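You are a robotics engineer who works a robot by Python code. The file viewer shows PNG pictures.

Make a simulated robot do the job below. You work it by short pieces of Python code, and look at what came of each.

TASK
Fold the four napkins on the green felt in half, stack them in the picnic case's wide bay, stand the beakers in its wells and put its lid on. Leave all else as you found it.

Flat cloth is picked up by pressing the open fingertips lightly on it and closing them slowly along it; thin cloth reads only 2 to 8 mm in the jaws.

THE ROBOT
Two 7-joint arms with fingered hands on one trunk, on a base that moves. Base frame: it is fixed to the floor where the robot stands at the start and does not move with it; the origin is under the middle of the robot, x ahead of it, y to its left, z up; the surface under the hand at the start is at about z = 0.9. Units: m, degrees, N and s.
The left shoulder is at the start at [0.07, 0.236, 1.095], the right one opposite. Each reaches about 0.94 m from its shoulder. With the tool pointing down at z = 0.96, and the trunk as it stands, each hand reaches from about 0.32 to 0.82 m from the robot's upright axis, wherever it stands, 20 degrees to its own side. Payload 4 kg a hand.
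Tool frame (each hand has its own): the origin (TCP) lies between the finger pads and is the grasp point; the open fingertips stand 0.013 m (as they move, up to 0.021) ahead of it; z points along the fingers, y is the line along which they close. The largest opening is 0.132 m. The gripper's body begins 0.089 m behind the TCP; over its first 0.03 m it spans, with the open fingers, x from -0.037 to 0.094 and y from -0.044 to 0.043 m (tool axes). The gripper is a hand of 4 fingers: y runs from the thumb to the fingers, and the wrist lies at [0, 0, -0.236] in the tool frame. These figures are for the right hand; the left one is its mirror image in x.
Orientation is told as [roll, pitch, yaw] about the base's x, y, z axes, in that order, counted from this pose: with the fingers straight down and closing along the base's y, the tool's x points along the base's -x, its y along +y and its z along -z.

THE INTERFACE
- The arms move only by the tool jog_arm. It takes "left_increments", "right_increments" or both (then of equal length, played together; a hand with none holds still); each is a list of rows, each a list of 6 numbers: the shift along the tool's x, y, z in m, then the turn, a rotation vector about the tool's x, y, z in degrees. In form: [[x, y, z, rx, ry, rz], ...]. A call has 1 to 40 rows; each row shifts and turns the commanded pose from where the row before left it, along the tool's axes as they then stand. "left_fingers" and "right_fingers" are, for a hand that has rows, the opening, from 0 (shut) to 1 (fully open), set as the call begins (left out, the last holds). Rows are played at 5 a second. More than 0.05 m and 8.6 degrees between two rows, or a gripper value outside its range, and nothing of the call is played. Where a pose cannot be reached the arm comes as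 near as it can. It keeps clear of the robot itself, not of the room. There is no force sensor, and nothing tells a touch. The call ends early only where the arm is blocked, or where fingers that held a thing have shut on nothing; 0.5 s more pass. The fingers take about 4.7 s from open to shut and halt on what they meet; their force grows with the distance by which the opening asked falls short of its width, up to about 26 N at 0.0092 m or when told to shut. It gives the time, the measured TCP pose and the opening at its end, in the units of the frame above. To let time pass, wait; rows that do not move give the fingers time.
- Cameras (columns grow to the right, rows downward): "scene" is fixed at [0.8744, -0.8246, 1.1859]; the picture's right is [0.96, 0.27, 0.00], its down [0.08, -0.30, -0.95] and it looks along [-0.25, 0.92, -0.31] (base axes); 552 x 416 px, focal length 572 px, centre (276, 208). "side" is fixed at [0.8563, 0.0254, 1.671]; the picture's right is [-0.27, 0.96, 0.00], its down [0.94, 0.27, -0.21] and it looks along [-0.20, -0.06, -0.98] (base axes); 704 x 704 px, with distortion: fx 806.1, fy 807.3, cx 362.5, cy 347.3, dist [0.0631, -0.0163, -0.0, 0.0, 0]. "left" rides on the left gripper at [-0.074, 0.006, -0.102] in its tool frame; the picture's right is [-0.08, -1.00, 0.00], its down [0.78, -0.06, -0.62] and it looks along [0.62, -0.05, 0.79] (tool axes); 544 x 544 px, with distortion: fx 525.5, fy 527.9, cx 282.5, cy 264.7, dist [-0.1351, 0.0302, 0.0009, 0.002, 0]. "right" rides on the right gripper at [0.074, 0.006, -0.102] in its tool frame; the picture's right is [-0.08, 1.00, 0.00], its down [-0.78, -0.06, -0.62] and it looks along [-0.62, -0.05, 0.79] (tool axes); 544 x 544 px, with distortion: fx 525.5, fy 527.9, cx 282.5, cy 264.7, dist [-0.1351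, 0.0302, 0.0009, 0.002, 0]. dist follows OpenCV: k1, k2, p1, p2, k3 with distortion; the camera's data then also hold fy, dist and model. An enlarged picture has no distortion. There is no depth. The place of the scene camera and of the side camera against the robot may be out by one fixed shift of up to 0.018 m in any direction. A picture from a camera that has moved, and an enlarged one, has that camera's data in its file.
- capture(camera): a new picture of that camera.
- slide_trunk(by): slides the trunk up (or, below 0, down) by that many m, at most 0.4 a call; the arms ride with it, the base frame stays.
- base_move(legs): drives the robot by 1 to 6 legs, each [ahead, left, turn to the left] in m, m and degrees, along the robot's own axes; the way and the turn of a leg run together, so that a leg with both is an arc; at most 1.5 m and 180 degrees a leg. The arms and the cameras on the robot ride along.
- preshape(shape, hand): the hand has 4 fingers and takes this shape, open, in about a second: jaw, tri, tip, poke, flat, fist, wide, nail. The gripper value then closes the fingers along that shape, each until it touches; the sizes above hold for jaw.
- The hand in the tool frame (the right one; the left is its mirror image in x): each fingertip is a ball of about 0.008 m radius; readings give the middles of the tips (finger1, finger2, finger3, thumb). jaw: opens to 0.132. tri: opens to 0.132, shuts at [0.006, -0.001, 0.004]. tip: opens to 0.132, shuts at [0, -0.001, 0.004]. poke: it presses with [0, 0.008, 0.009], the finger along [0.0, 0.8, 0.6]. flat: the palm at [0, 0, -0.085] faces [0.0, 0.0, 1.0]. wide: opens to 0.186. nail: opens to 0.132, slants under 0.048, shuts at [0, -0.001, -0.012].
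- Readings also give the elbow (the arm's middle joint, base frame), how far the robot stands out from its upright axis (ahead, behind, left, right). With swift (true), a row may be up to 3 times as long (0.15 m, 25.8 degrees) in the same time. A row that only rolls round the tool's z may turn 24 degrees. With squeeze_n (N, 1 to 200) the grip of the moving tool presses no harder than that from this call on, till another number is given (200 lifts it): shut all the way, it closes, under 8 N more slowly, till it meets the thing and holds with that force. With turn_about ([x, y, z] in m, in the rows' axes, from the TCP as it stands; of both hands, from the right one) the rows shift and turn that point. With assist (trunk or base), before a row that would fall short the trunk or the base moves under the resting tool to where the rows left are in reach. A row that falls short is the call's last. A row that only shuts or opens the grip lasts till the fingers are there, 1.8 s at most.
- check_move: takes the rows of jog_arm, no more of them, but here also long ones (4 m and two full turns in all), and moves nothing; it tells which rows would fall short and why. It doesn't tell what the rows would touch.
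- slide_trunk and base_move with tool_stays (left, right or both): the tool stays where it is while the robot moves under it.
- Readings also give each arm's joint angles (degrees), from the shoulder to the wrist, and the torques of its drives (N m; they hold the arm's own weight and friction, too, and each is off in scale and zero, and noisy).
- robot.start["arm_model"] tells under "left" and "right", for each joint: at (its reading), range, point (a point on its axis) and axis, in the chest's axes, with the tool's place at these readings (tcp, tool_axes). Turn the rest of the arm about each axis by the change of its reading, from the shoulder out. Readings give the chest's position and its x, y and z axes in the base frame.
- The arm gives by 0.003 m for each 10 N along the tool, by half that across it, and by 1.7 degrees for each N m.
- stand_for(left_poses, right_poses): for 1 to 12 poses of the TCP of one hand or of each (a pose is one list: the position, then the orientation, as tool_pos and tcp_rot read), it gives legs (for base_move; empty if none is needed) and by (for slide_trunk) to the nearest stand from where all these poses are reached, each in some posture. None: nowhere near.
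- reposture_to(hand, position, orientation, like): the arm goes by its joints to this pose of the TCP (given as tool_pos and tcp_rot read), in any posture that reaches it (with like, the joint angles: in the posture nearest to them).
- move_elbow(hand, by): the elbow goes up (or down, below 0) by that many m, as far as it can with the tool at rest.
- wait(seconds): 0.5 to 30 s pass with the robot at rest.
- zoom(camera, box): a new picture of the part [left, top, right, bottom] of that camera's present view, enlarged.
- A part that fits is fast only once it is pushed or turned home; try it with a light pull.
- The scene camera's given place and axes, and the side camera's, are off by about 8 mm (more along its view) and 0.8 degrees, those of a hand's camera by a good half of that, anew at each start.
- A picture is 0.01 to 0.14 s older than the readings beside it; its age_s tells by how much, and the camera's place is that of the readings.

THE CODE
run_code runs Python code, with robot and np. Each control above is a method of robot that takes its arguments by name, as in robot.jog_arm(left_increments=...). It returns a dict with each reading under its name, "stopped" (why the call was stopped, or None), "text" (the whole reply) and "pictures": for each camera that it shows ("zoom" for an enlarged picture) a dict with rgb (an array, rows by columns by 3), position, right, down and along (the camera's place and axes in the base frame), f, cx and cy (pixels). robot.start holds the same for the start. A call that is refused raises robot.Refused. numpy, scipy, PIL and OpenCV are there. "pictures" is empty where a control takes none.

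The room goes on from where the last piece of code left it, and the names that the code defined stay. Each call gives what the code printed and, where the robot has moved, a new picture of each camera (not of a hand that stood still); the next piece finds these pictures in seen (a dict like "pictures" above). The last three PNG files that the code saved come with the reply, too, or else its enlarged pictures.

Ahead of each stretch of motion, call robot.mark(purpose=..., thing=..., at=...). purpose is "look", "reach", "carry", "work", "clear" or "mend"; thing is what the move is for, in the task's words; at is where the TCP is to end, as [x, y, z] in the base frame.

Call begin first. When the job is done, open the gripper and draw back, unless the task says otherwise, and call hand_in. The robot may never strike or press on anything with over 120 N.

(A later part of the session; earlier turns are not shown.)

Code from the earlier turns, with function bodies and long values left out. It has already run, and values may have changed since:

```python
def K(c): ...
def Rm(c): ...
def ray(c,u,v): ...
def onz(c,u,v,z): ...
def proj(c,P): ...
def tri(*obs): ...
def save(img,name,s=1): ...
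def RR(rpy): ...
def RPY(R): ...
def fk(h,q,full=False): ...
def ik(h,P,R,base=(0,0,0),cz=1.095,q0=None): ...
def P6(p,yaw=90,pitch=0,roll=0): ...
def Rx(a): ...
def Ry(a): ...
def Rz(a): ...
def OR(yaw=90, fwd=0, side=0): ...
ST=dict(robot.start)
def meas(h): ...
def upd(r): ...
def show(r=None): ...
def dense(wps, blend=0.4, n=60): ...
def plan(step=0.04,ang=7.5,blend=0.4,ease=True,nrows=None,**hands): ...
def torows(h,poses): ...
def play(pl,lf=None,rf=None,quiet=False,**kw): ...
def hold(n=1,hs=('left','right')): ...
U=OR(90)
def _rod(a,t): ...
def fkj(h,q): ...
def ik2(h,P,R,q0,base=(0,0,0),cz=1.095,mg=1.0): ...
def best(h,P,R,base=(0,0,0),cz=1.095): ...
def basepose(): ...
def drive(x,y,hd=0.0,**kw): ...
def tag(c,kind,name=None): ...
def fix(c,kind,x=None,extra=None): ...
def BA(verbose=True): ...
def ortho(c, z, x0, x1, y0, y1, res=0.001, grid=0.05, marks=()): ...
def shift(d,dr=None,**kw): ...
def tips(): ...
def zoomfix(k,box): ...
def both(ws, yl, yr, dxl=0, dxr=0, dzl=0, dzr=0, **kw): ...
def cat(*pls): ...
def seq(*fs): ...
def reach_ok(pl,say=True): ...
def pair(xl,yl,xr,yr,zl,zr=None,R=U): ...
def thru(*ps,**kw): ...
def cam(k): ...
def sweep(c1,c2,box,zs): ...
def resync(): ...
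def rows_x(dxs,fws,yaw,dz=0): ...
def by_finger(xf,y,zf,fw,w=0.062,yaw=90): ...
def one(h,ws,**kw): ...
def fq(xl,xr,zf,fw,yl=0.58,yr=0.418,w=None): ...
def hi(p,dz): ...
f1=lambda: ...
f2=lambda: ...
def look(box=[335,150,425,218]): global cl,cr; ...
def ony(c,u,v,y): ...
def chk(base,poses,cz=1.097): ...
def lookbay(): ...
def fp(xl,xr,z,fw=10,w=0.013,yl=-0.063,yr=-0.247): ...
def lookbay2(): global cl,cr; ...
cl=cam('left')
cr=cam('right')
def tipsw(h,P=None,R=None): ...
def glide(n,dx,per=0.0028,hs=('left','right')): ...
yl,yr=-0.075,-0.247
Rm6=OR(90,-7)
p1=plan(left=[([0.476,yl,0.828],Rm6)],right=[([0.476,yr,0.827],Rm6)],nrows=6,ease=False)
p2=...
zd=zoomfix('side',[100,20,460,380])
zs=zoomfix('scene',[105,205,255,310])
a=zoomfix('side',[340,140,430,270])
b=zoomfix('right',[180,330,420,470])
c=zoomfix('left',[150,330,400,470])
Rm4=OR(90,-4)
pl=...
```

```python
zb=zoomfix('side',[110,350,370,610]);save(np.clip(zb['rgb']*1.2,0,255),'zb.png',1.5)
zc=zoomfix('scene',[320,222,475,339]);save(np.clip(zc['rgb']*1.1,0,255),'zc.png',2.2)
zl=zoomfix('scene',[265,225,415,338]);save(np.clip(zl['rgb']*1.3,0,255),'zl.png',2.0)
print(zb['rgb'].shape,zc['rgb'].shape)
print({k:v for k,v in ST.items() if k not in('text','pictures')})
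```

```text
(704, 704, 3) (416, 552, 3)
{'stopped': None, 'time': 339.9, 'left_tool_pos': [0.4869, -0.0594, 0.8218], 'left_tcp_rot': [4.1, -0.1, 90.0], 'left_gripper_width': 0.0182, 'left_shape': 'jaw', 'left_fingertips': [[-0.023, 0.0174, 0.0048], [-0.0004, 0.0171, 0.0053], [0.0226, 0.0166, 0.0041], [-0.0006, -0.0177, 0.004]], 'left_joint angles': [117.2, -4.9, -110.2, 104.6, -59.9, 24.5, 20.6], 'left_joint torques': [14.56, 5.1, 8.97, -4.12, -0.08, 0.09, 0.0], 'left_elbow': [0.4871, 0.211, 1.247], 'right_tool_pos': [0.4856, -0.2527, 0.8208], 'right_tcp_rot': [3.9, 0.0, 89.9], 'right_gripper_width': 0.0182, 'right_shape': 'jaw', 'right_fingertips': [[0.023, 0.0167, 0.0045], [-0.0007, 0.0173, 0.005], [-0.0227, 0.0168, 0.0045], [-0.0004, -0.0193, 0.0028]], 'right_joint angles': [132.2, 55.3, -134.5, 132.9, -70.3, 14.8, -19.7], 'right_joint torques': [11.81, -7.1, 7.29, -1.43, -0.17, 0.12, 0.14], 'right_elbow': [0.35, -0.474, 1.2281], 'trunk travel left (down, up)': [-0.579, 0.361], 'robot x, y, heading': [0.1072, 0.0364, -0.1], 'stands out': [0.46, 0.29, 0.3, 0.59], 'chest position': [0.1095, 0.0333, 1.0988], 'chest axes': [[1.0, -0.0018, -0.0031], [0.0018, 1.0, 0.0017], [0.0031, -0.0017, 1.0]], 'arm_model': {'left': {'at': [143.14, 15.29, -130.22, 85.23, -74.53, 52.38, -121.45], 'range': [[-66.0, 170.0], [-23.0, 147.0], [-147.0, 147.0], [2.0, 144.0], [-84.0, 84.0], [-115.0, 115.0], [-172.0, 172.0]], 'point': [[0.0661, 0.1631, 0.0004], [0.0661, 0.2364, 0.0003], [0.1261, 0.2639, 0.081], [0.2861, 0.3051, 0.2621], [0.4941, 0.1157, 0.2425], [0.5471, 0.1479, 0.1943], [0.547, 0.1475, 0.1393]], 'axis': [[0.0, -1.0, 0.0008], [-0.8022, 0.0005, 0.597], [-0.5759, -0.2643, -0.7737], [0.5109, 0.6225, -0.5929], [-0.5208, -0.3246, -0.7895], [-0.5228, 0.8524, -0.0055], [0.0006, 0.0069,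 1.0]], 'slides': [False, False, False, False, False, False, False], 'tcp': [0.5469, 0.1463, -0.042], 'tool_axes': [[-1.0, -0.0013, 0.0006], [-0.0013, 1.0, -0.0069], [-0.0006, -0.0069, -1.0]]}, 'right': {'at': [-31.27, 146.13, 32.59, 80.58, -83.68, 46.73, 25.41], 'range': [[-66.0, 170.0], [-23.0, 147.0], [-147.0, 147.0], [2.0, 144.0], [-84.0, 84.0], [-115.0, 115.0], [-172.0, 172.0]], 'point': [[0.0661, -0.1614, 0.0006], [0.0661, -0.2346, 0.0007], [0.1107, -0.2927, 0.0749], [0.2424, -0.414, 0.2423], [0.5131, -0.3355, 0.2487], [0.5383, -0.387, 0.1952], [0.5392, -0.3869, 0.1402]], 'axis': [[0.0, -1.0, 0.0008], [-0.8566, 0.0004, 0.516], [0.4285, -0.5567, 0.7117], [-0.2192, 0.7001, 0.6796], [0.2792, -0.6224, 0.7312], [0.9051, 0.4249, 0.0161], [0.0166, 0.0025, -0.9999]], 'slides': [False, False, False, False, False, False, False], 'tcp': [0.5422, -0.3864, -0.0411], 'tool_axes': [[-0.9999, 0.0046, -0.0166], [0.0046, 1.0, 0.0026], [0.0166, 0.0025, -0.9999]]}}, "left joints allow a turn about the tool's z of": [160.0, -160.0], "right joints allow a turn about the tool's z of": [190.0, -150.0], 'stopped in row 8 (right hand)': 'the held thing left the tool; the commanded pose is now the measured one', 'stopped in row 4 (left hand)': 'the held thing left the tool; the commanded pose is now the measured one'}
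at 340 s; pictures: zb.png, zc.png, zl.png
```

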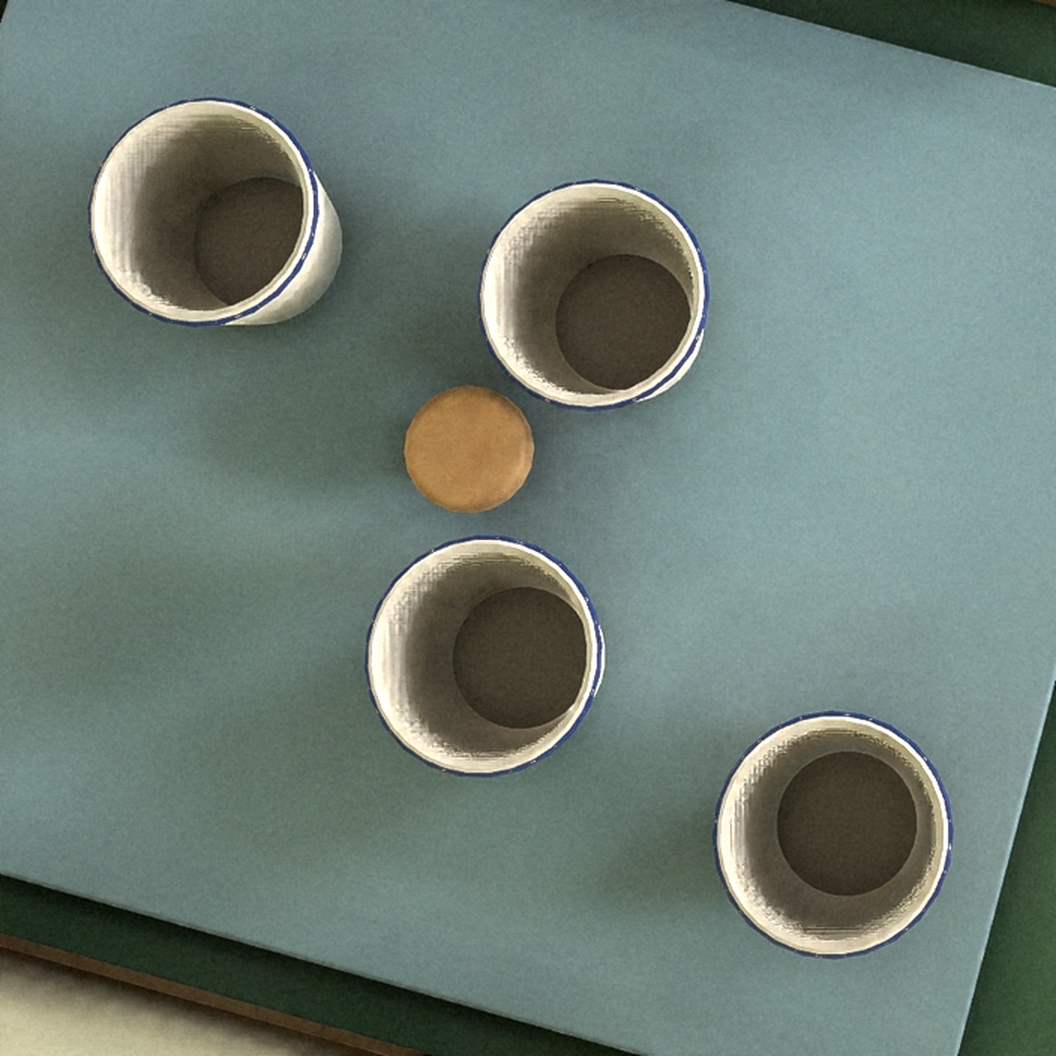

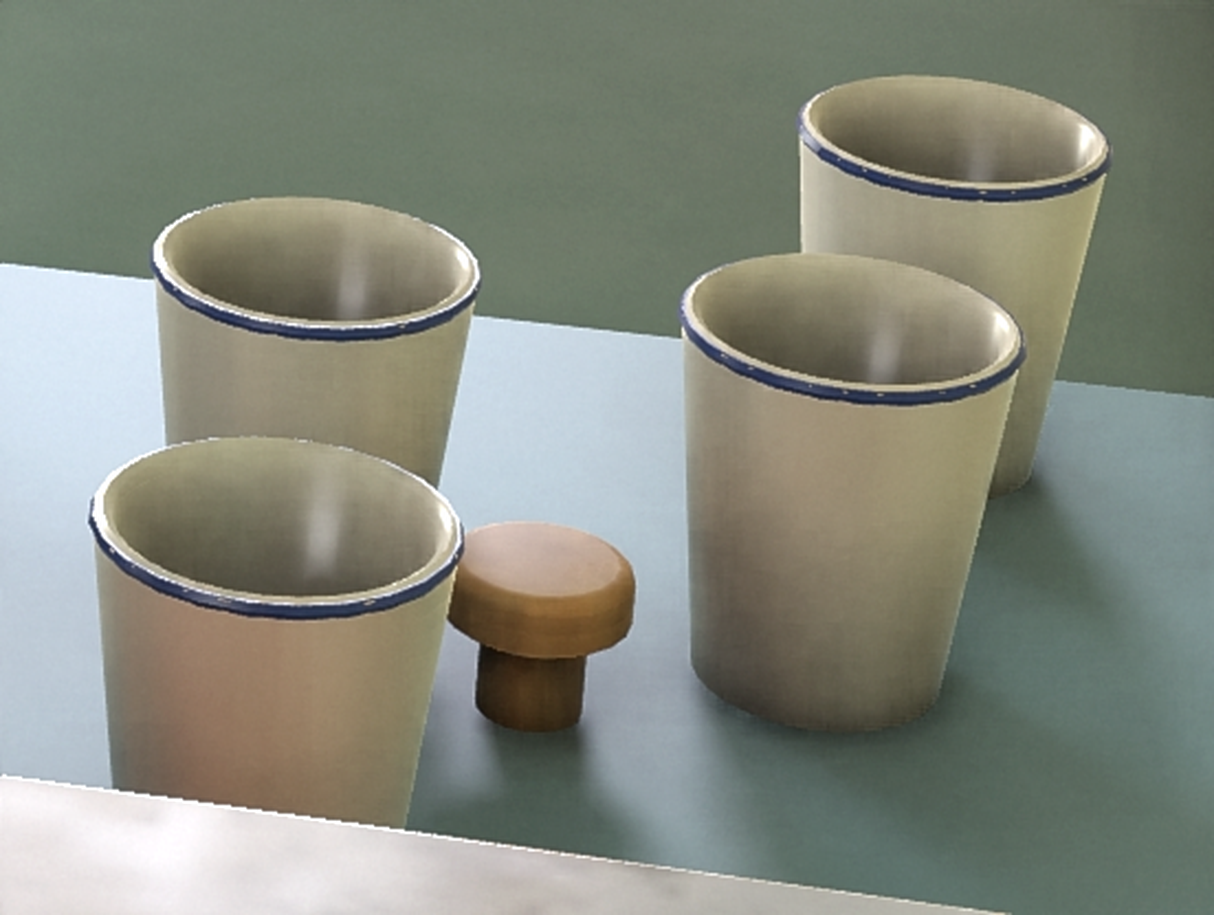

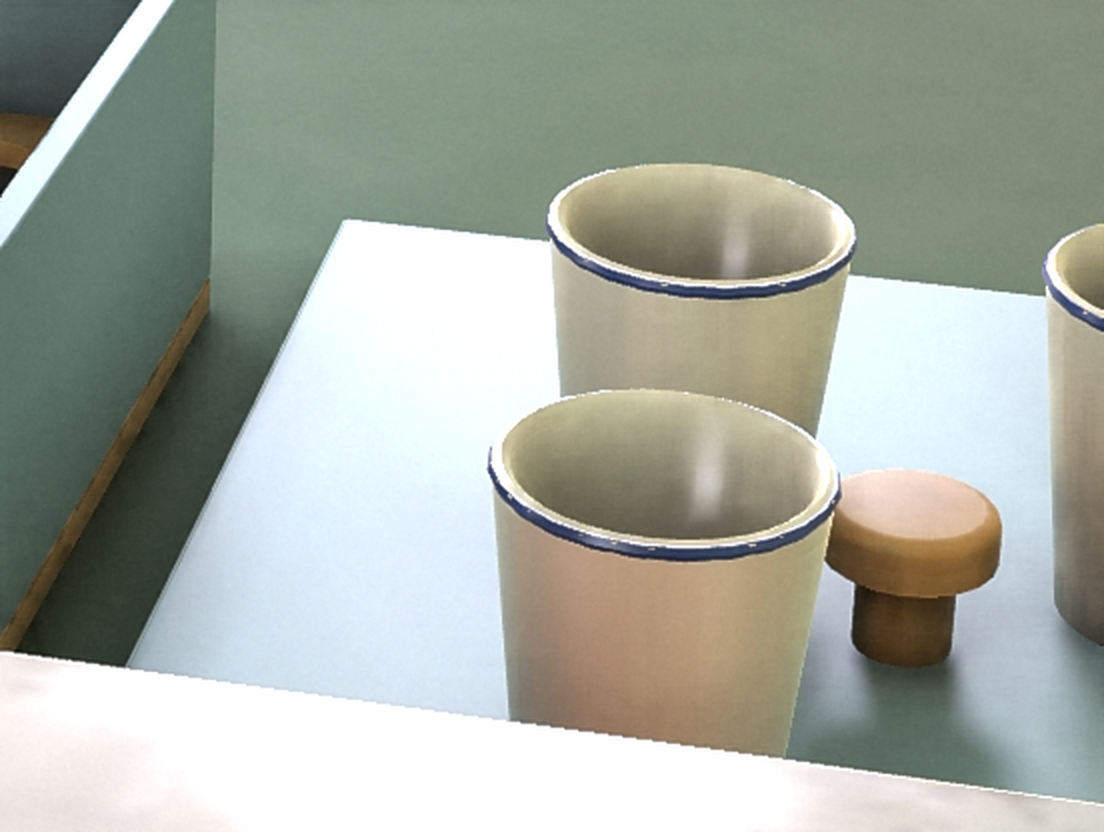

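```python
from scipy.optimize import least_squares
def circfit(obs,x0):
    # obs: list of (cam,[(u,v)...]); fit horizontal circle cx,cy,z,r
    def res(p):
        o=[]
        for c,pts in obs:
            for u,v in pts:
                q=onz(c,u,v,p[2]);o.append(np.hypot(q[0]-p[0],q[1]-p[1])-p[3])
        return o
    s=least_squares(res,x0);return s.x.round(4),np.abs(s.fun).max().round(4)
S=lambda pts,k:[(u/k,v/k) for u,v in pts]
rimS={'A':[(90,215),(205,98),(318,210),(200,326)],'B':[(480,295),(595,180),(710,295),(595,409)],'C':[(366,655),(485,536),(603,655),(485,775)],'D':[(714,835),(835,712),(952,835),(833,958)]}
rimC={'A':[(90,515),(465,540),(290,612),(260,437)],'B':[(152,258),(480,278),(330,335),(300,198)],'C':[(682,310),(1025,350),(880,398),(830,253)],'D':[(799,122),(1112,158),(990,194),(920,76)]}
BK={}
for k,x0 in zip('ABCD',[(0.8,-0.196),(0.79,-0.1),(0.88,-0.1),(0.9,0)]):
    BK[k]=circfit([(zb,S(rimS[k],1.5)),(zc,S(rimC[k],2.2))],[*x0,0.864,0.029]);print(k,BK[k])
# base of C
b=[onz(zc,u/2.2,v/2.2,0.797) for u,v in [(692,665),(937,705),(830,728)]];print(np.round(b,4), np.linalg.norm(b[0]-b[1]))
print('knob',circfit([(zb,S([(404,450),(469,386),(534,450),(469,513)],1.5)),(zc,S([(635,585),(540,522),(545,612)],2.2))],[0.836,-0.124,0.822,0.016]))
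for n,(u,v) in dict(top=(540,560),headbottomfront=(540,658),stembottomfront=(530,731),stemL=(477,700),stemR=(583,705)).items():
    yy={'top':-0.124,'headbottomfront':-0.140,'stembottomfront':-0.133,'stemL':-0.124,'stemR':-0.124}[n]
    print(n,ony(zc,u/2.2,v/2.2,yy).round(4))
zd=zoomfix('side',[80,180,420,360]);save(np.clip(zd['rgb']*1.3,0,255),'zd.png',2.0)
print(zd['rgb'].shape)
```

```text
A (array([ 0.7998, -0.1967,  0.8625,  0.0283]), np.float64(0.0004))
B (array([ 0.7924, -0.0983,  0.8622,  0.0283]), np.float64(0.0006))
C (array([ 0.8824, -0.0972,  0.8627,  0.0284]), np.float64(0.0008))
D (array([ 0.8988, -0.0051,  0.8628,  0.0283]), np.float64(0.0004))
[[ 0.8619 -0.1019  0.797 ]
 [ 0.9029 -0.104   0.797 ]
 [ 0.8856 -0.1172  0.797 ]] 0.0410645601511969
knob (array([ 0.836 , -0.1231,  0.823 ,  0.0162]), np.float64(0.0004))
top [ 0.8358 -0.124   0.8246]
headbottomfront [ 0.8379 -0.14    0.8149]
stembottomfront [ 0.837  -0.133   0.7971]
stemL [ 0.8273 -0.124   0.7966]
stemR [ 0.845  -0.124   0.7985]
(704, 704, 3)
at 340 s; pictures: zd.png
```

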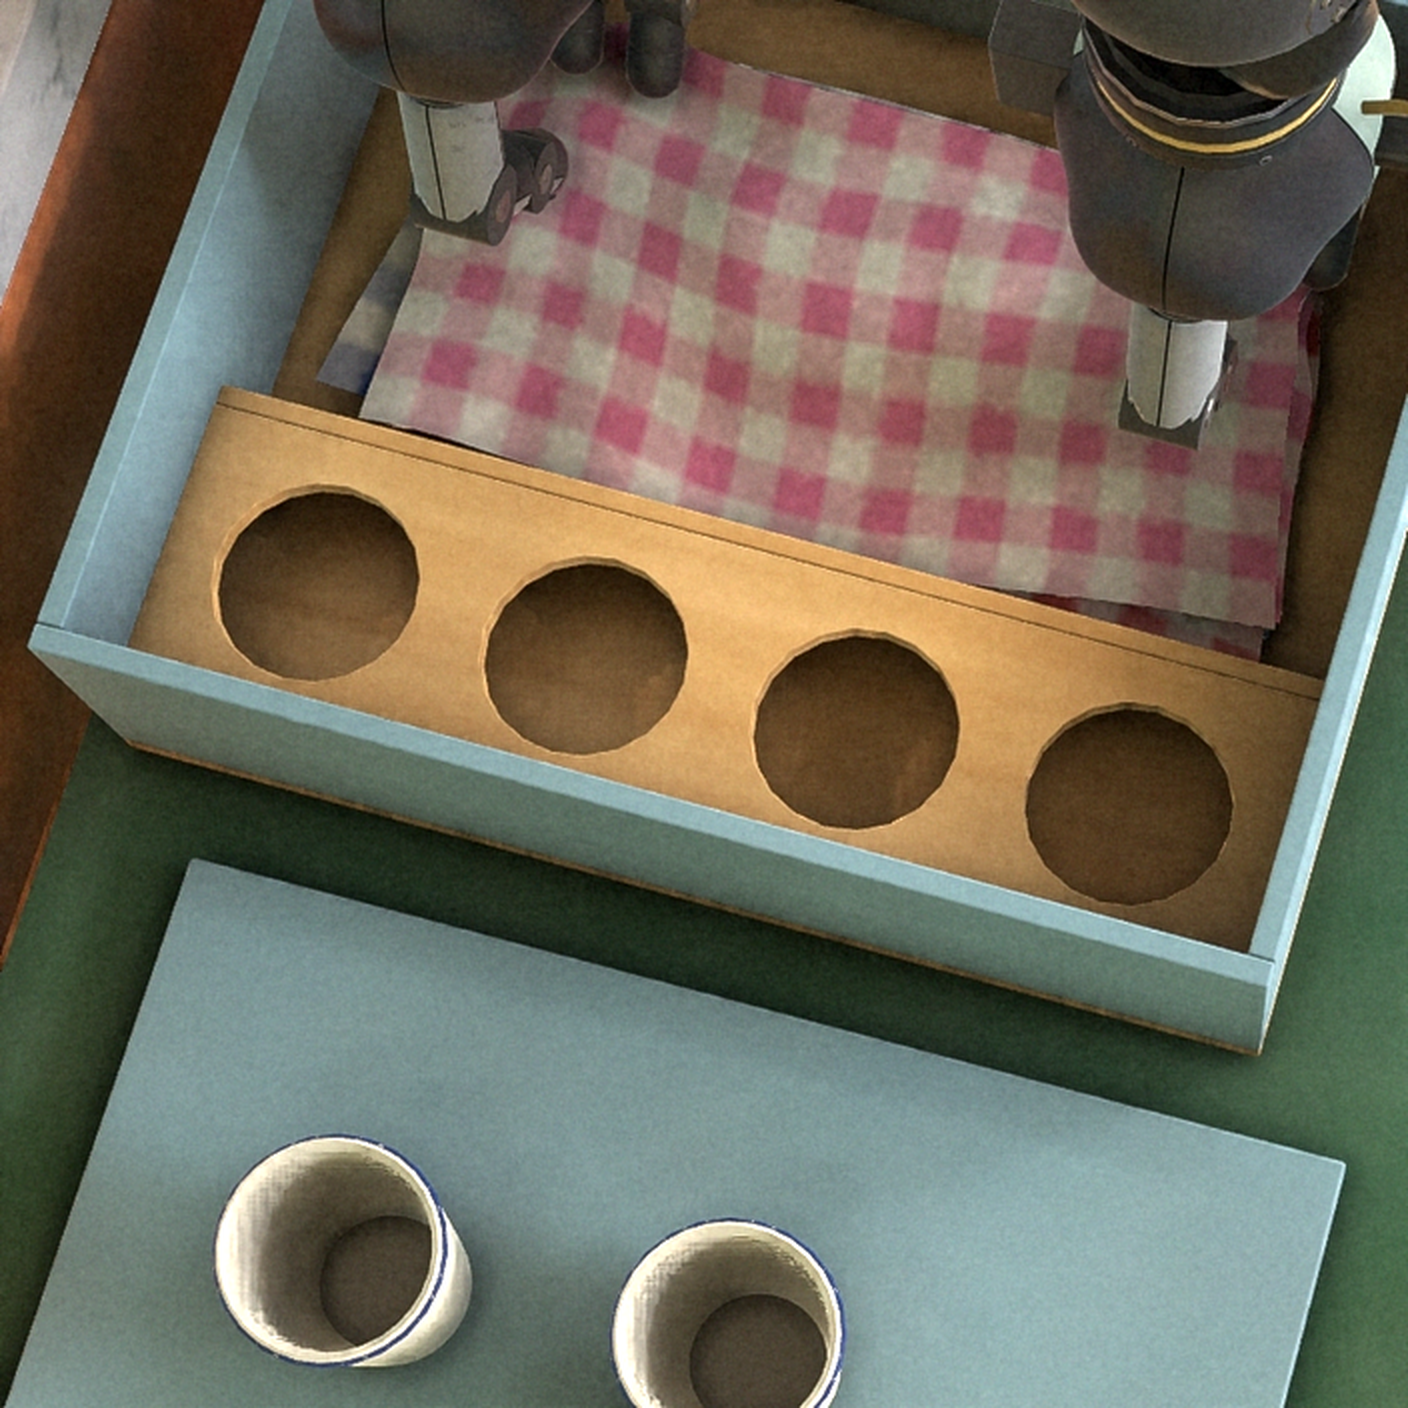

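```python
wS={'W4':[(212,585),(320,484),(420,580),(312,680)],'W3':[(480,657),(590,556),(689,655),(582,755)],'W2':[(750,730),(858,629),(960,728),(853,829)],'W1':[(1026,804),(1130,702),(1236,803),(1128,904)]}
WL={}
for k,p in wS.items():
    q=np.array([onz(zd,u/2,v/2,0.826) for u,v in p])
    s=least_squares(lambda a:np.hypot(q[:,0]-a[0],q[:,1]-a[1])-a[2],[*q.mean(0)[:2],0.026]);WL[k]=s.x;print(k,s.x.round(4))
for n,(u,v,z) in dict(caseFR=(28,648,0.869),caseFL=(1272,985,0.869),innerFR=(65,627,0.869),innerFL=(1250,955,0.869),lidNR=(191,858,0.797),lidNL=(1345,1163,0.797),divR=(220,387,0.826),divL=(1322,680,0.826)).items():
    print(n,onz(zd,u/2,v/2,z).round(4))
R4=OR(90,4)
def poseset(hD,hC,hB,hlid):
    ps=[(hD,[0.872,-0.005,0.853],R4),(hD,[0.86,-0.005,0.95],R4),(hD,[0.604,-0.046,0.96],R4),(hD,[0.604,-0.046,0.845],R4),
        ('right',[0.773,-0.197,0.853],R4),('right',[0.604,-0.266,0.845],R4),
        (hB,[0.766,-0.098,0.853],R4),(hB,[0.604,-0.119,0.96],R4),(hB,[0.604,-0.119,0.845],R4),
        (hC,[0.856,-0.097,0.853],R4),(hC,[0.84,-0.097,0.95],R4),(hC,[0.604,-0.193,0.845],R4),
        (hlid,[0.836,-0.123,0.815],U),(hlid,[0.82,-0.123,0.92],U),(hlid,[0.544,-0.158,0.92],U),(hlid,[0.544,-0.158,0.885],U)]
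    return ps
for b,cz in [((0.20,0.03,0),1.097),((0.22,0.02,0),1.097),((0.22,0.02,0),1.17),((0.24,0.02,0),1.17)]:
    ps=poseset('left','right','left','right')
    print(b,cz,[o[2] for o in chk(b,ps,cz)])
```

```text
W4 [ 0.6309 -0.2689  0.0272]
W3 [ 0.6305 -0.1947  0.0273]
W2 [ 0.6299 -0.1208  0.0272]
W1 [ 0.629  -0.0462  0.0272]
caseFR [ 0.6787 -0.3166  0.869 ]
caseFL [0.6752 0.0035 0.869 ]
innerFR [ 0.671  -0.3096  0.869 ]
innerFL [ 0.6695 -0.0037  0.869 ]
lidNR [ 0.706  -0.2856  0.797 ]
lidNL [0.6997 0.0326 0.797 ]
divR [ 0.5866 -0.3113  0.826 ]
divL [ 0.5833 -0.0076  0.826 ]
(0.2, 0.03, 0) 1.097 [np.float64(0.0), np.float64(0.0), np.float64(0.0), np.float64(0.0), np.float64(0.0), np.float64(0.0), np.float64(0.0), np.float64(0.0), np.float64(0.0), np.float64(0.0), np.float64(0.0), np.float64(0.0), np.float64(0.0), np.float64(0.0), np.float64(0.0), np.float64(2.9)]
(0.22, 0.02, 0) 1.097 [np.float64(0.0), np.float64(0.0), np.float64(0.0), np.float64(0.0), np.float64(0.0), np.float64(0.0), np.float64(0.0), np.float64(0.0), np.float64(0.0), np.float64(0.0), np.float64(0.0), np.float64(0.0), np.float64(0.0), np.float64(0.0), np.float64(16.3), np.float64(22.3)]
(0.22, 0.02, 0) 1.17 [np.float64(0.0), np.float64(0.0), np.float64(0.0), np.float64(0.0), np.float64(0.0), np.float64(0.0), np.float64(0.0), np.float64(0.0), np.float64(0.0), np.float64(0.0), np.float64(0.0), np.float64(0.0), np.float64(0.0), np.float64(0.0), np.float64(23.1), np.float64(18.4)]
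(0.24, 0.02, 0) 1.17 [np.float64(0.0), np.float64(0.0), np.float64(0.0), np.float64(0.0), np.float64(0.0), np.float64(0.0), np.float64(0.0), np.float64(0.0), np.float64(0.0), np.float64(0.0), np.float64(0.0), np.float64(0.0), np.float64(0.0), np.float64(0.0), np.float64(44.5), np.float64(39.6)]
at 340 s; pictures: none, as the robot has not moved
```

```python
for b,cz in [((0.19,0.03,0),1.097),((0.185,0.03,0),1.097),((0.19,0.036,0),1.097)]:
    ps=poseset('left','right','left','right')
    print(b,cz)
    for p,o in zip(ps,chk(b,ps,cz)): print('   ',p[1],o[0],o[1],float(o[2]))
r=robot.stand_for(left_poses=[[0.872,-0.005,0.853,-4,0,90],[0.86,-0.005,0.95,-4,0,90],[0.604,-0.046,0.845,-4,0,90],[0.766,-0.098,0.853,-4,0,90],[0.604,-0.119,0.96,-4,0,90]],
  right_poses=[[0.856,-0.097,0.853,-4,0,90],[0.604,-0.266,0.845,-4,0,90],[0.544,-0.158,0.885,0,0,90],[0.836,-0.123,0.815,0,0,90]])
print(r['text'][:600])
```

```text
(0.19, 0.03, 0) 1.097
    [0.872, -0.005, 0.853] l [113, -18, -146, 47, -48, 53, -14] 0.0
    [0.86, -0.005, 0.95] l [123, -18, -146, 48, -52, 63, -16] 0.0
    [0.604, -0.046, 0.96] l [139, -1, -110, 105, -58, 38, 19] 0.0
    [0.604, -0.046, 0.845] l [126, -5, -115, 108, -54, 23, 23] 0.0
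    [0.773, -0.197, 0.853] r [126, 30, -135, 97, -59, 24, -27] 0.0
    [0.604, -0.266, 0.845] r [142, 55, -142, 133, -66, 12, -21] 0.0
    [0.766, -0.098, 0.853] l [117, -19, -126, 62, -60, 39, -5] 0.0
    [0.604, -0.119, 0.96] l [138, -12, -109, 92, -58, 42, 20] 0.0
    [0.604, -0.119, 0.845] l [126, -16, -114, 95, -54, 28, 23] 0.0
    [0.856, -0.097, 0.853] r [119, 8, -137, 71, -55, 36, -25] 0.0
    [0.84, -0.097, 0.95] r [129, 8, -138, 73, -59, 45, -27] 0.0
    [0.604, -0.193, 0.845] r [136, 43, -134, 134, -61, 13, -7] 0.0
    [0.836, -0.123, 0.815] r [115, 12, -137, 73, -57, 35, -28] 0.0
    [0.82, -0.123, 0.92] r [129, 11, -140, 78, -57, 46, -27] 0.0
    [0.544, -0.158, 0.92] r [146, 42, -124, 141, -64, 30, 4] 0.0
    [0.544, -0.158, 0.885] r [138, 43, -122, 142, -65, 23, 5] 0.0
(0.185, 0.03, 0) 1.097
    [0.872, -0.005, 0.853] l [111, -19, -146, 42, -52, 54, -17] 0.0
    [0.86, -0.005, 0.95] l [120, -20, -146, 42, -58, 64, -22] 0.0
    [0.604, -0.046, 0.96] l [138, -1, -110, 105, -58, 38, 19] 0.0
    [0.604, -0.046, 0.845] l [126, -5, -116, 107, -54, 23, 22] 0.0
    [0.773, -0.197, 0.853] r [126, 28, -137, 96, -57, 25, -27] 0.0
    [0.604, -0.266, 0.845] r [141, 54, -142, 132, -65, 12, -22] 0.0
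    [0.766, -0.098, 0.853] l [116, -20, -126, 60, -61, 39, -7] 0.0
    [0.604, -0.119, 0.96] l [138, -13, -109, 92, -58, 42, 19] 0.0
    [0.604, -0.119, 0.845] l [124, -15, -113, 94, -56, 27, 22] 0.0
    [0.856, -0.097, 0.853] r [117, 8, -136, 69, -57, 36, -27] 0.0
    [0.84, -0.097, 0.95] r [130, 6, -140, 72, -57, 47, -26] 0.0
    [0.604, -0.193, 0.845] r [137, 42, -136, 133, -59, 13, -8] 0.0
    [0.836, -0.123, 0.815] r [114, 12, -135, 71, -59, 35, -31] 0.0
    [0.82, -0.123, 0.92] r [129, 10, -141, 76, -56, 47, -27] 0.0
    [0.544, -0.158, 0.92] r [146, 41, -125, 140, -63, 30, 3] 0.0
    [0.544, -0.158, 0.885] r [140, 41, -125, 141, -63, 23, 4] 0.0
(0.19, 0.036, 0) 1.097
    [0.872, -0.005, 0.853] l [112, -19, -146, 45, -50, 54, -15] 0.0
    [0.86, -0.005, 0.95] l [122, -19, -146, 45, -54, 63, -17] 0.0
    [0.604, -0.046, 0.96] l [139, -2, -109, 104, -58, 38, 20] 0.0
    [0.604, -0.046, 0.845] l [126, -6, -115, 107, -54, 23, 23] 0.0
    [0.773, -0.197, 0.853] r [127, 30, -137, 97, -58, 24, -27] 0.0
    [0.604, -0.266, 0.845] r [142, 56, -142, 133, -66, 12, -23] 0.0
    [0.766, -0.098, 0.853] l [116, -20, -125, 60, -61, 39, -6] 0.0
    [0.604, -0.119, 0.96] l [138, -13, -109, 91, -58, 42, 20] 0.0
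    [0.604, -0.119, 0.845] l [126, -17, -114, 94, -54, 28, 23] 0.0
    [0.856, -0.097, 0.853] r [120, 8, -140, 72, -52, 37, -24] 0.0
    [0.84, -0.097, 0.95] r [130, 8, -139, 74, -57, 46, -26] 0.0
    [0.604, -0.193, 0.845] r [136, 44, -135, 134, -61, 13, -8] 0.0
    [0.836, -0.123, 0.815] r [115, 12, -137, 73, -57, 35, -29] 0.0
    [0.82, -0.123, 0.92] r [129, 11, -140, 78, -57, 46, -27] 0.0
    [0.544, -0.158, 0.92] r [146, 43, -125, 141, -64, 30, 3] 0.0
    [0.544, -0.158, 0.885] r [137, 44, -121, 142, -67, 23, 3] 0.0
legs: [[0.075, 0.0, 0.0]]
by: 0.1
at 340 s; pictures: scene, side
```

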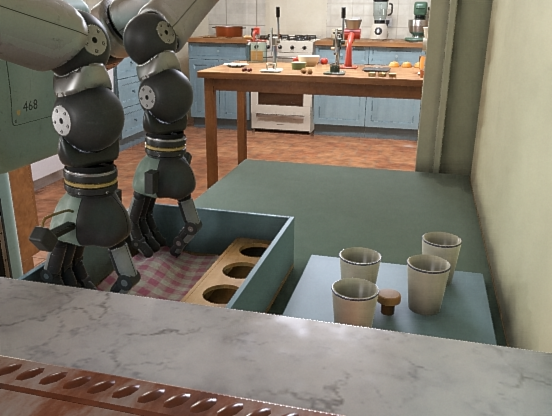

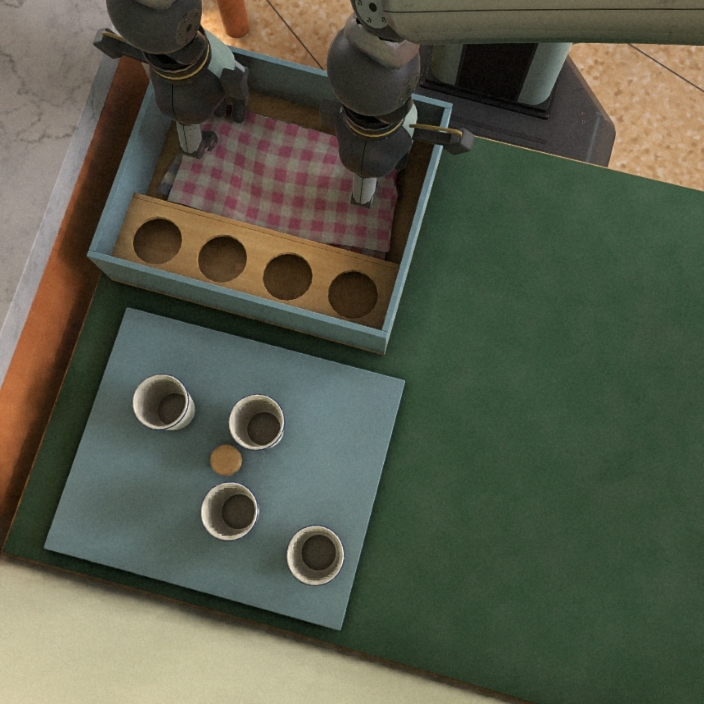

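```python
robot.mark(purpose='clear',thing='stack of napkins',at=[0.56,-0.04,0.925])
pl=plan(left=[([0.492,-0.060,0.85],Rm4),([0.505,-0.058,0.895],OR(90,-2)),([0.57,-0.04,0.925],U)],
        right=[([0.492,-0.254,0.85],Rm4),([0.505,-0.252,0.895],OR(90,-2)),([0.56,-0.235,0.925],U)],step=0.03,blend=0.5)
play(pl,quiet=True)
robot.mark(purpose='reach',thing='beakers',at=[0.872,-0.005,0.853])
drive(0.193,0.0364,0.0)
lookbay2()
```

```text
left [ 0.6565 -0.0391  0.9254] [ 0.1  0.  90.1] w 0.0182 err [-0.7 -0.4  1. ] 0.0 q [128.3, -1.7, -111.3, 94.1, -64.4, 36.5, 7.0] tq [16.19, 7.0, 8.19, -5.53]
right [ 0.6455 -0.233   0.9256] [ 0.2 -0.2 90.1] w 0.0182 err [-0.2 -0.3  0.6] 0.0 q [139.7, 47.2, -127.9, 120.0, -75.3, 28.2, -24.6] tq [14.23, -6.62, 7.63, -3.34]
t 343.3 base [0.1918, 0.0361, -0.3] chest [0.1954, 0.0332, 1.0989] stopped None
at 343 s; pictures: scene, right, left, side, side.png, hands.png, z.png
```

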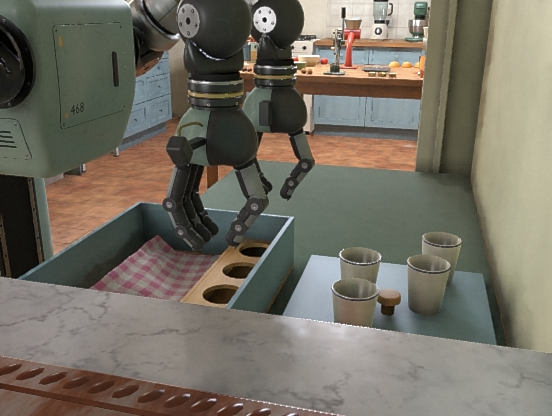

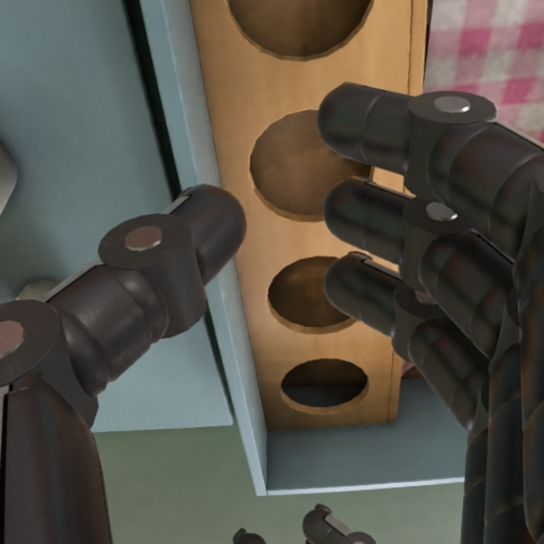

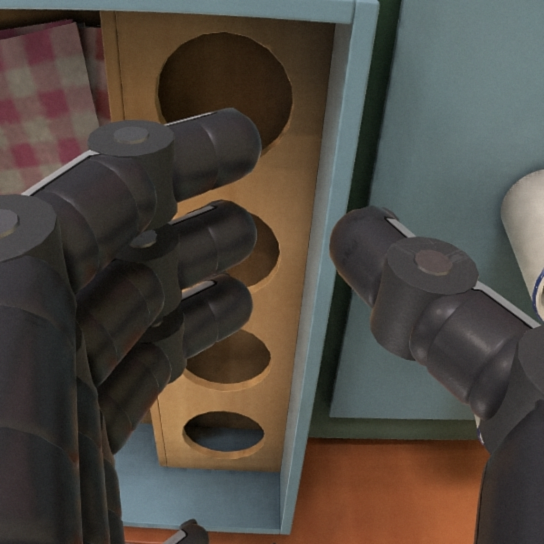

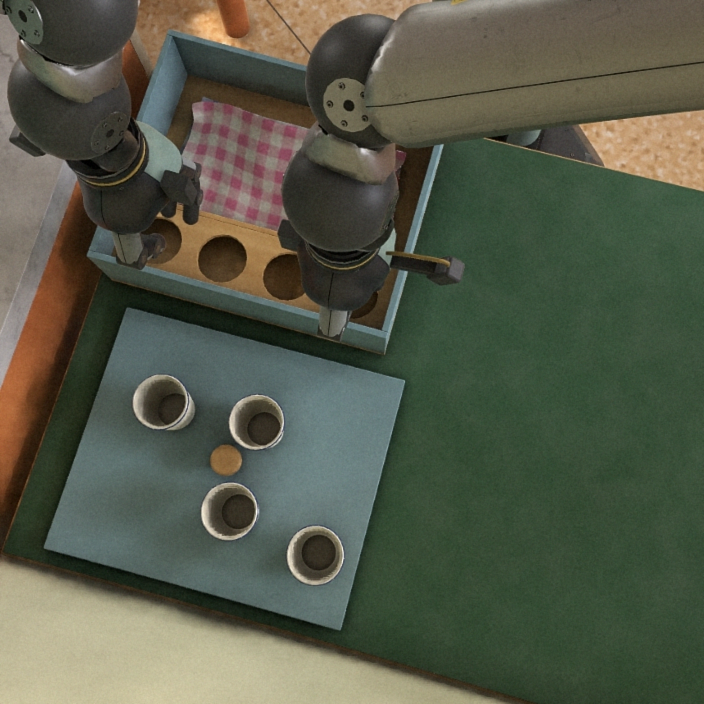

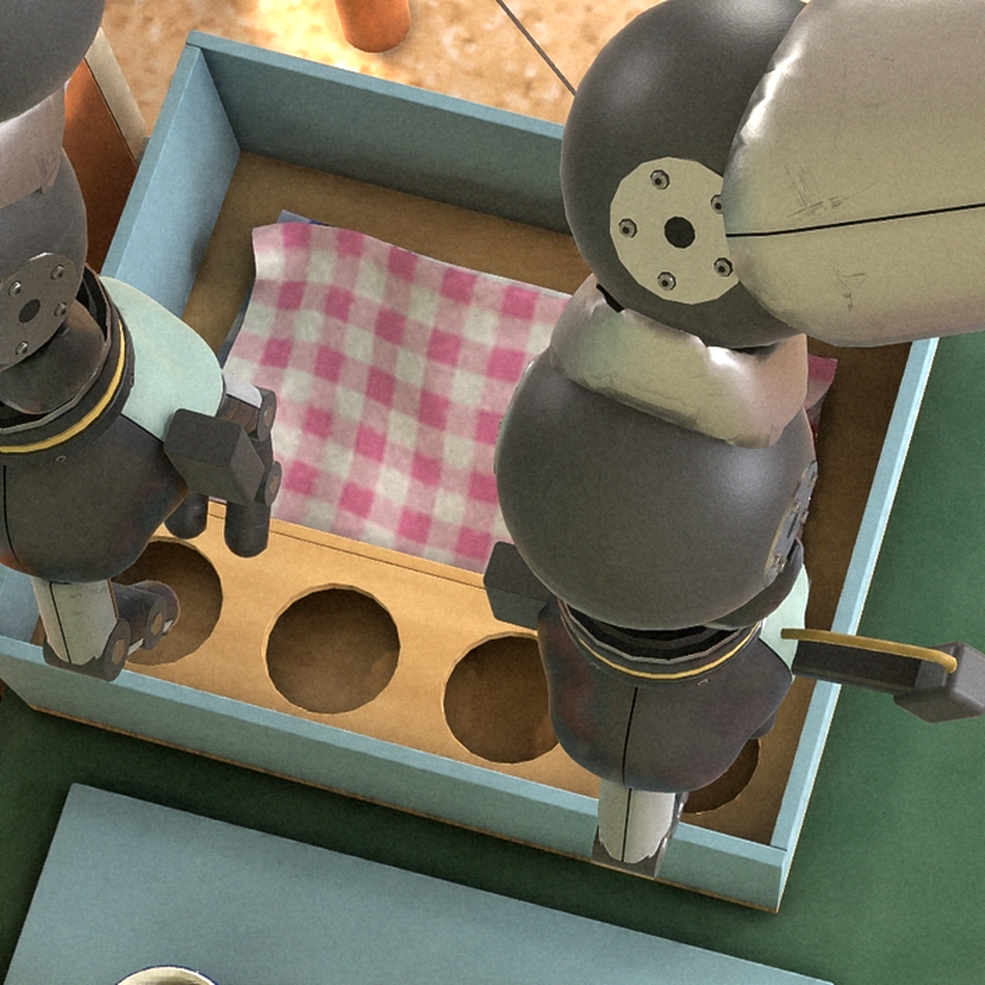

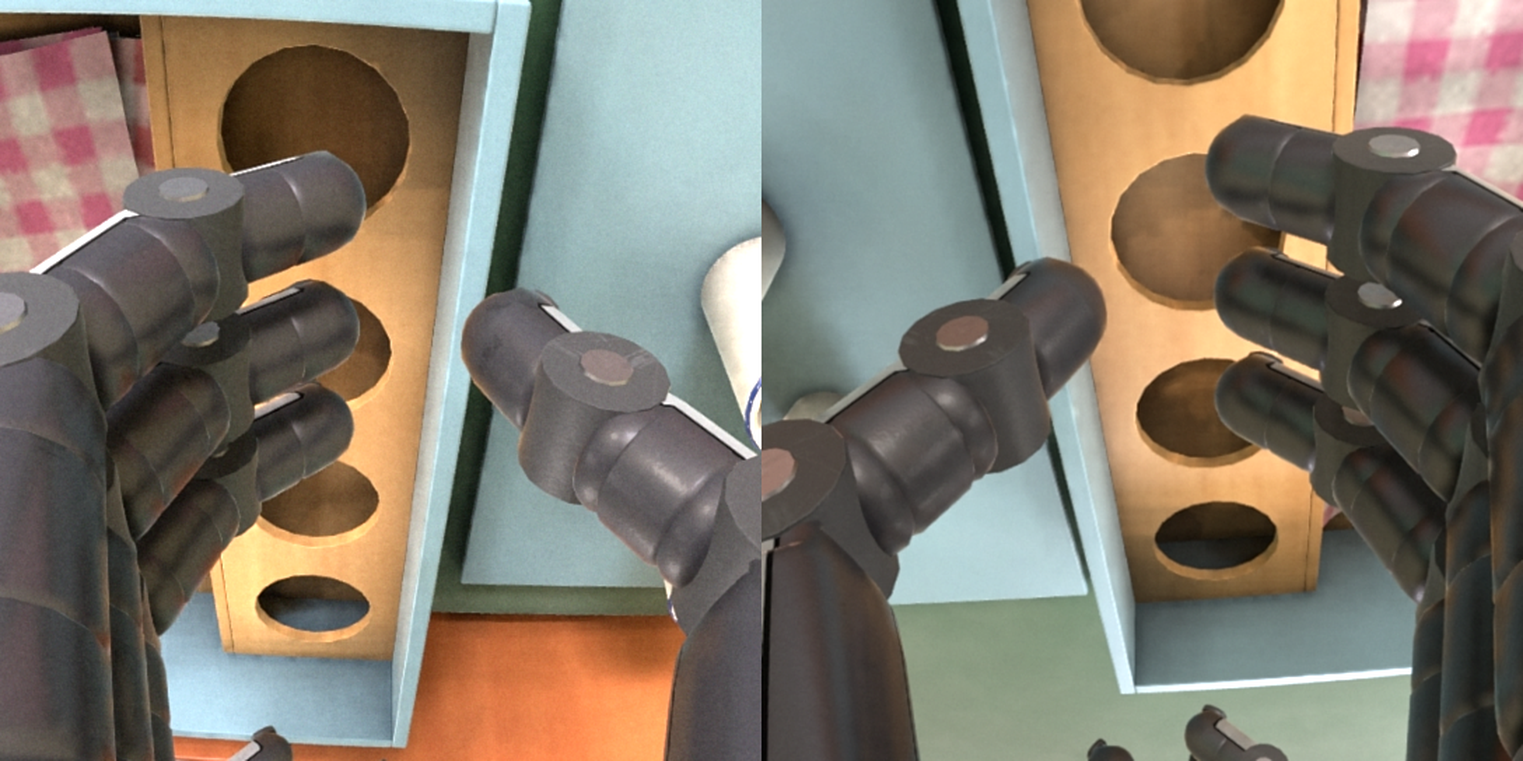

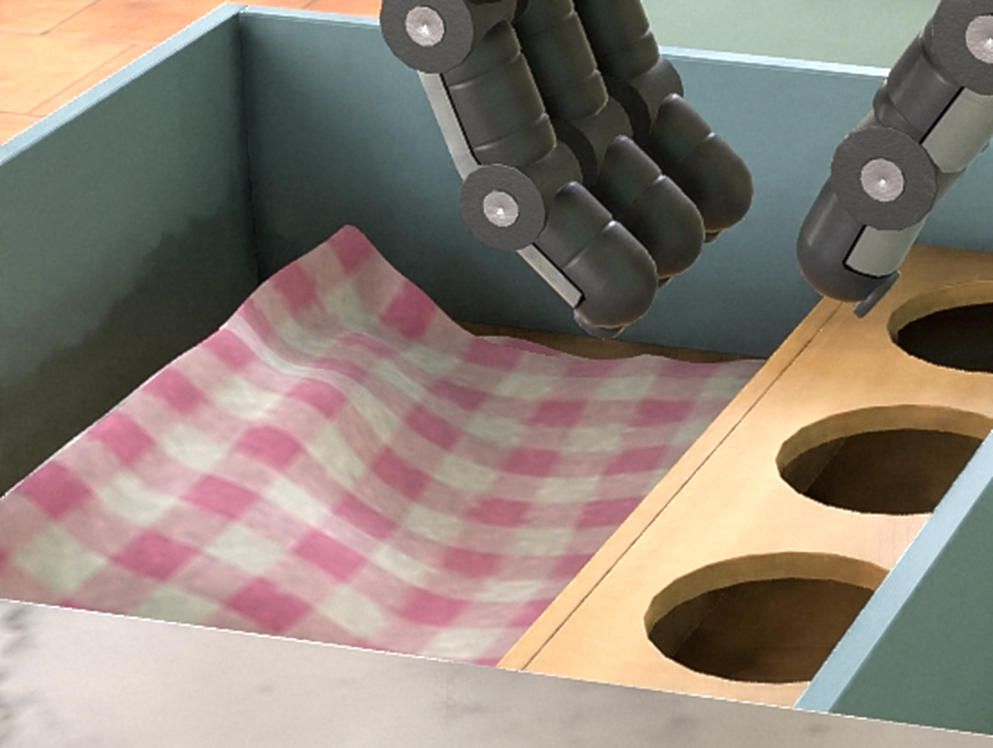

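```python
def fitz(c,pts,z,r=None):
    q=np.array([onz(c,u,v,z) for u,v in pts])
    if r is None:
        s=least_squares(lambda a:np.hypot(q[:,0]-a[0],q[:,1]-a[1])-a[2],[*q.mean(0)[:2],0.026])
    else:
        s=least_squares(lambda a:np.hypot(q[:,0]-a[0],q[:,1]-a[1])-r,q.mean(0)[:2])
    return s.x.round(4),np.abs(s.fun).max().round(4)
SR=lambda pts:[((u-762)/1.4,v/1.4) for u,v in pts]
for z in (0.822,0.826,0.83):
    print(z,'L W1',fitz(cl,S([(219,130),(315,45),(412,135),(245,75),(390,85)],1.4),z),'L W4',fitz(cl,S([(256,605),(313,575),(372,605),(313,640)],1.4),z))
    print(z,'R W3',fitz(cr,SR([(1110,228),(1200,153),(1195,310),(1135,175),(1135,283)]),z),'R W1',fitz(cr,SR([(1154,540),(1215,502),(1279,538),(1215,580)]),z))
print('corner FL',tri((cl,529/1.4,2/1.4),(cr,(1120-762)/1.4,693/1.4)), 'side',onz(zd,1272/2,985/2,0.869))
print('corner FR',onz(cl,407/1.4,746/1.4,0.869))
oL=ortho(cl,0.826,0.57,0.70,-0.16,0.01,res=0.00025,grid=0.01,marks=[tuple(WL[k][:2]) for k in WL])
oR=ortho(cr,0.826,0.57,0.70,-0.30,-0.13,res=0.00025,grid=0.01,marks=[tuple(WL[k][:2]) for k in WL])
save(np.clip(np.hstack([oL*1.5,oR*1.2]),0,255),'o.png',1.0)
```

```text
0.822 L W1 (array([ 0.633 , -0.0447,  0.0278]), np.float64(0.0004)) L W4 (array([ 0.6347, -0.2717,  0.0276]), np.float64(0.0005))
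0.822 R W3 (array([ 0.6336, -0.1951,  0.0276]), np.float64(0.0009)) R W1 (array([ 0.6322, -0.0434,  0.0275]), np.float64(0.0002))
0.826 L W1 (array([ 0.6333, -0.0431,  0.0273]), np.float64(0.0004)) L W4 (array([ 0.635 , -0.2657,  0.0271]), np.float64(0.0005))
0.826 R W3 (array([ 0.6337, -0.1973,  0.0271]), np.float64(0.0008)) R W1 (array([ 0.6324, -0.0485,  0.027 ]), np.float64(0.0002))
0.83 L W1 (array([ 0.6337, -0.0416,  0.0267]), np.float64(0.0004)) L W4 (array([ 0.6354, -0.2597,  0.0266]), np.float64(0.0005))
0.83 R W3 (array([ 0.6338, -0.1994,  0.0265]), np.float64(0.0008)) R W1 (array([ 0.6325, -0.0535,  0.0265]), np.float64(0.0002))
corner FL (array([0.6797, 0.0065, 0.8647]), [0.0001, 0.0001]) side [0.6752 0.0035 0.869 ]
corner FR [ 0.6825 -0.3113  0.869 ]
at 343 s; pictures: o.png
```

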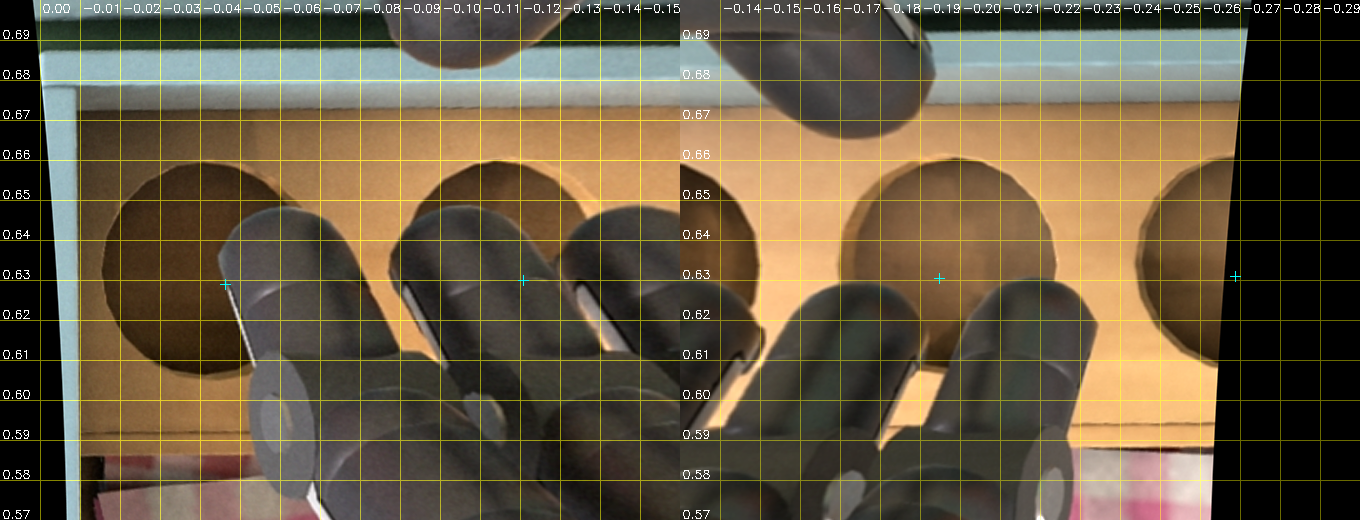

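```python
WH={'W1':np.array([0.6326,-0.0443]),'W2':np.array([0.6332,-0.1197]),'W3':np.array([0.6338,-0.1950]),'W4':np.array([0.6345,-0.2700])}
robot.mark(purpose='reach',thing='beakers',at=[0.876,-0.004,0.856])
pl=plan(left=[([0.84,-0.010,0.918],R4),([0.876,-0.004,0.905],R4),([0.876,-0.004,0.888],R4)],
        right=[([0.755,-0.203,0.918],R4),([0.777,-0.196,0.905],R4),([0.777,-0.196,0.888],R4)],step=0.035,blend=0.5)
print(len(pl['left']))
if reach_ok(pl): play(pl,lf=0.022/0.132,rf=0.022/0.132)
look([300,170,500,330])
```

```text
8
left [ 0.8756 -0.0038  0.8884] [-4.   0.1 90.1] w 0.0218 err [-0.4  0.2  0.4] 0.1 q [113.9, -19.1, -143.4, 40.7, -57.8, 56.2, -22.2] tq [21.57, 5.63, 3.28, -7.67]
right [ 0.7775 -0.1965  0.8886] [-4.  -0.1 90.1] w 0.0218 err [ 0.5 -0.5  0.6] 0.1 q [126.3, 31.9, -128.5, 95.3, -67.4, 24.9, -30.9] tq [19.73, -3.45, 8.0, -3.62]
t 346.1 base [0.1918, 0.0362, -0.3] chest [0.1964, 0.0334, 1.0988] stopped None
at 346 s; pictures: scene, right, left, side, hands.png, z.png
```

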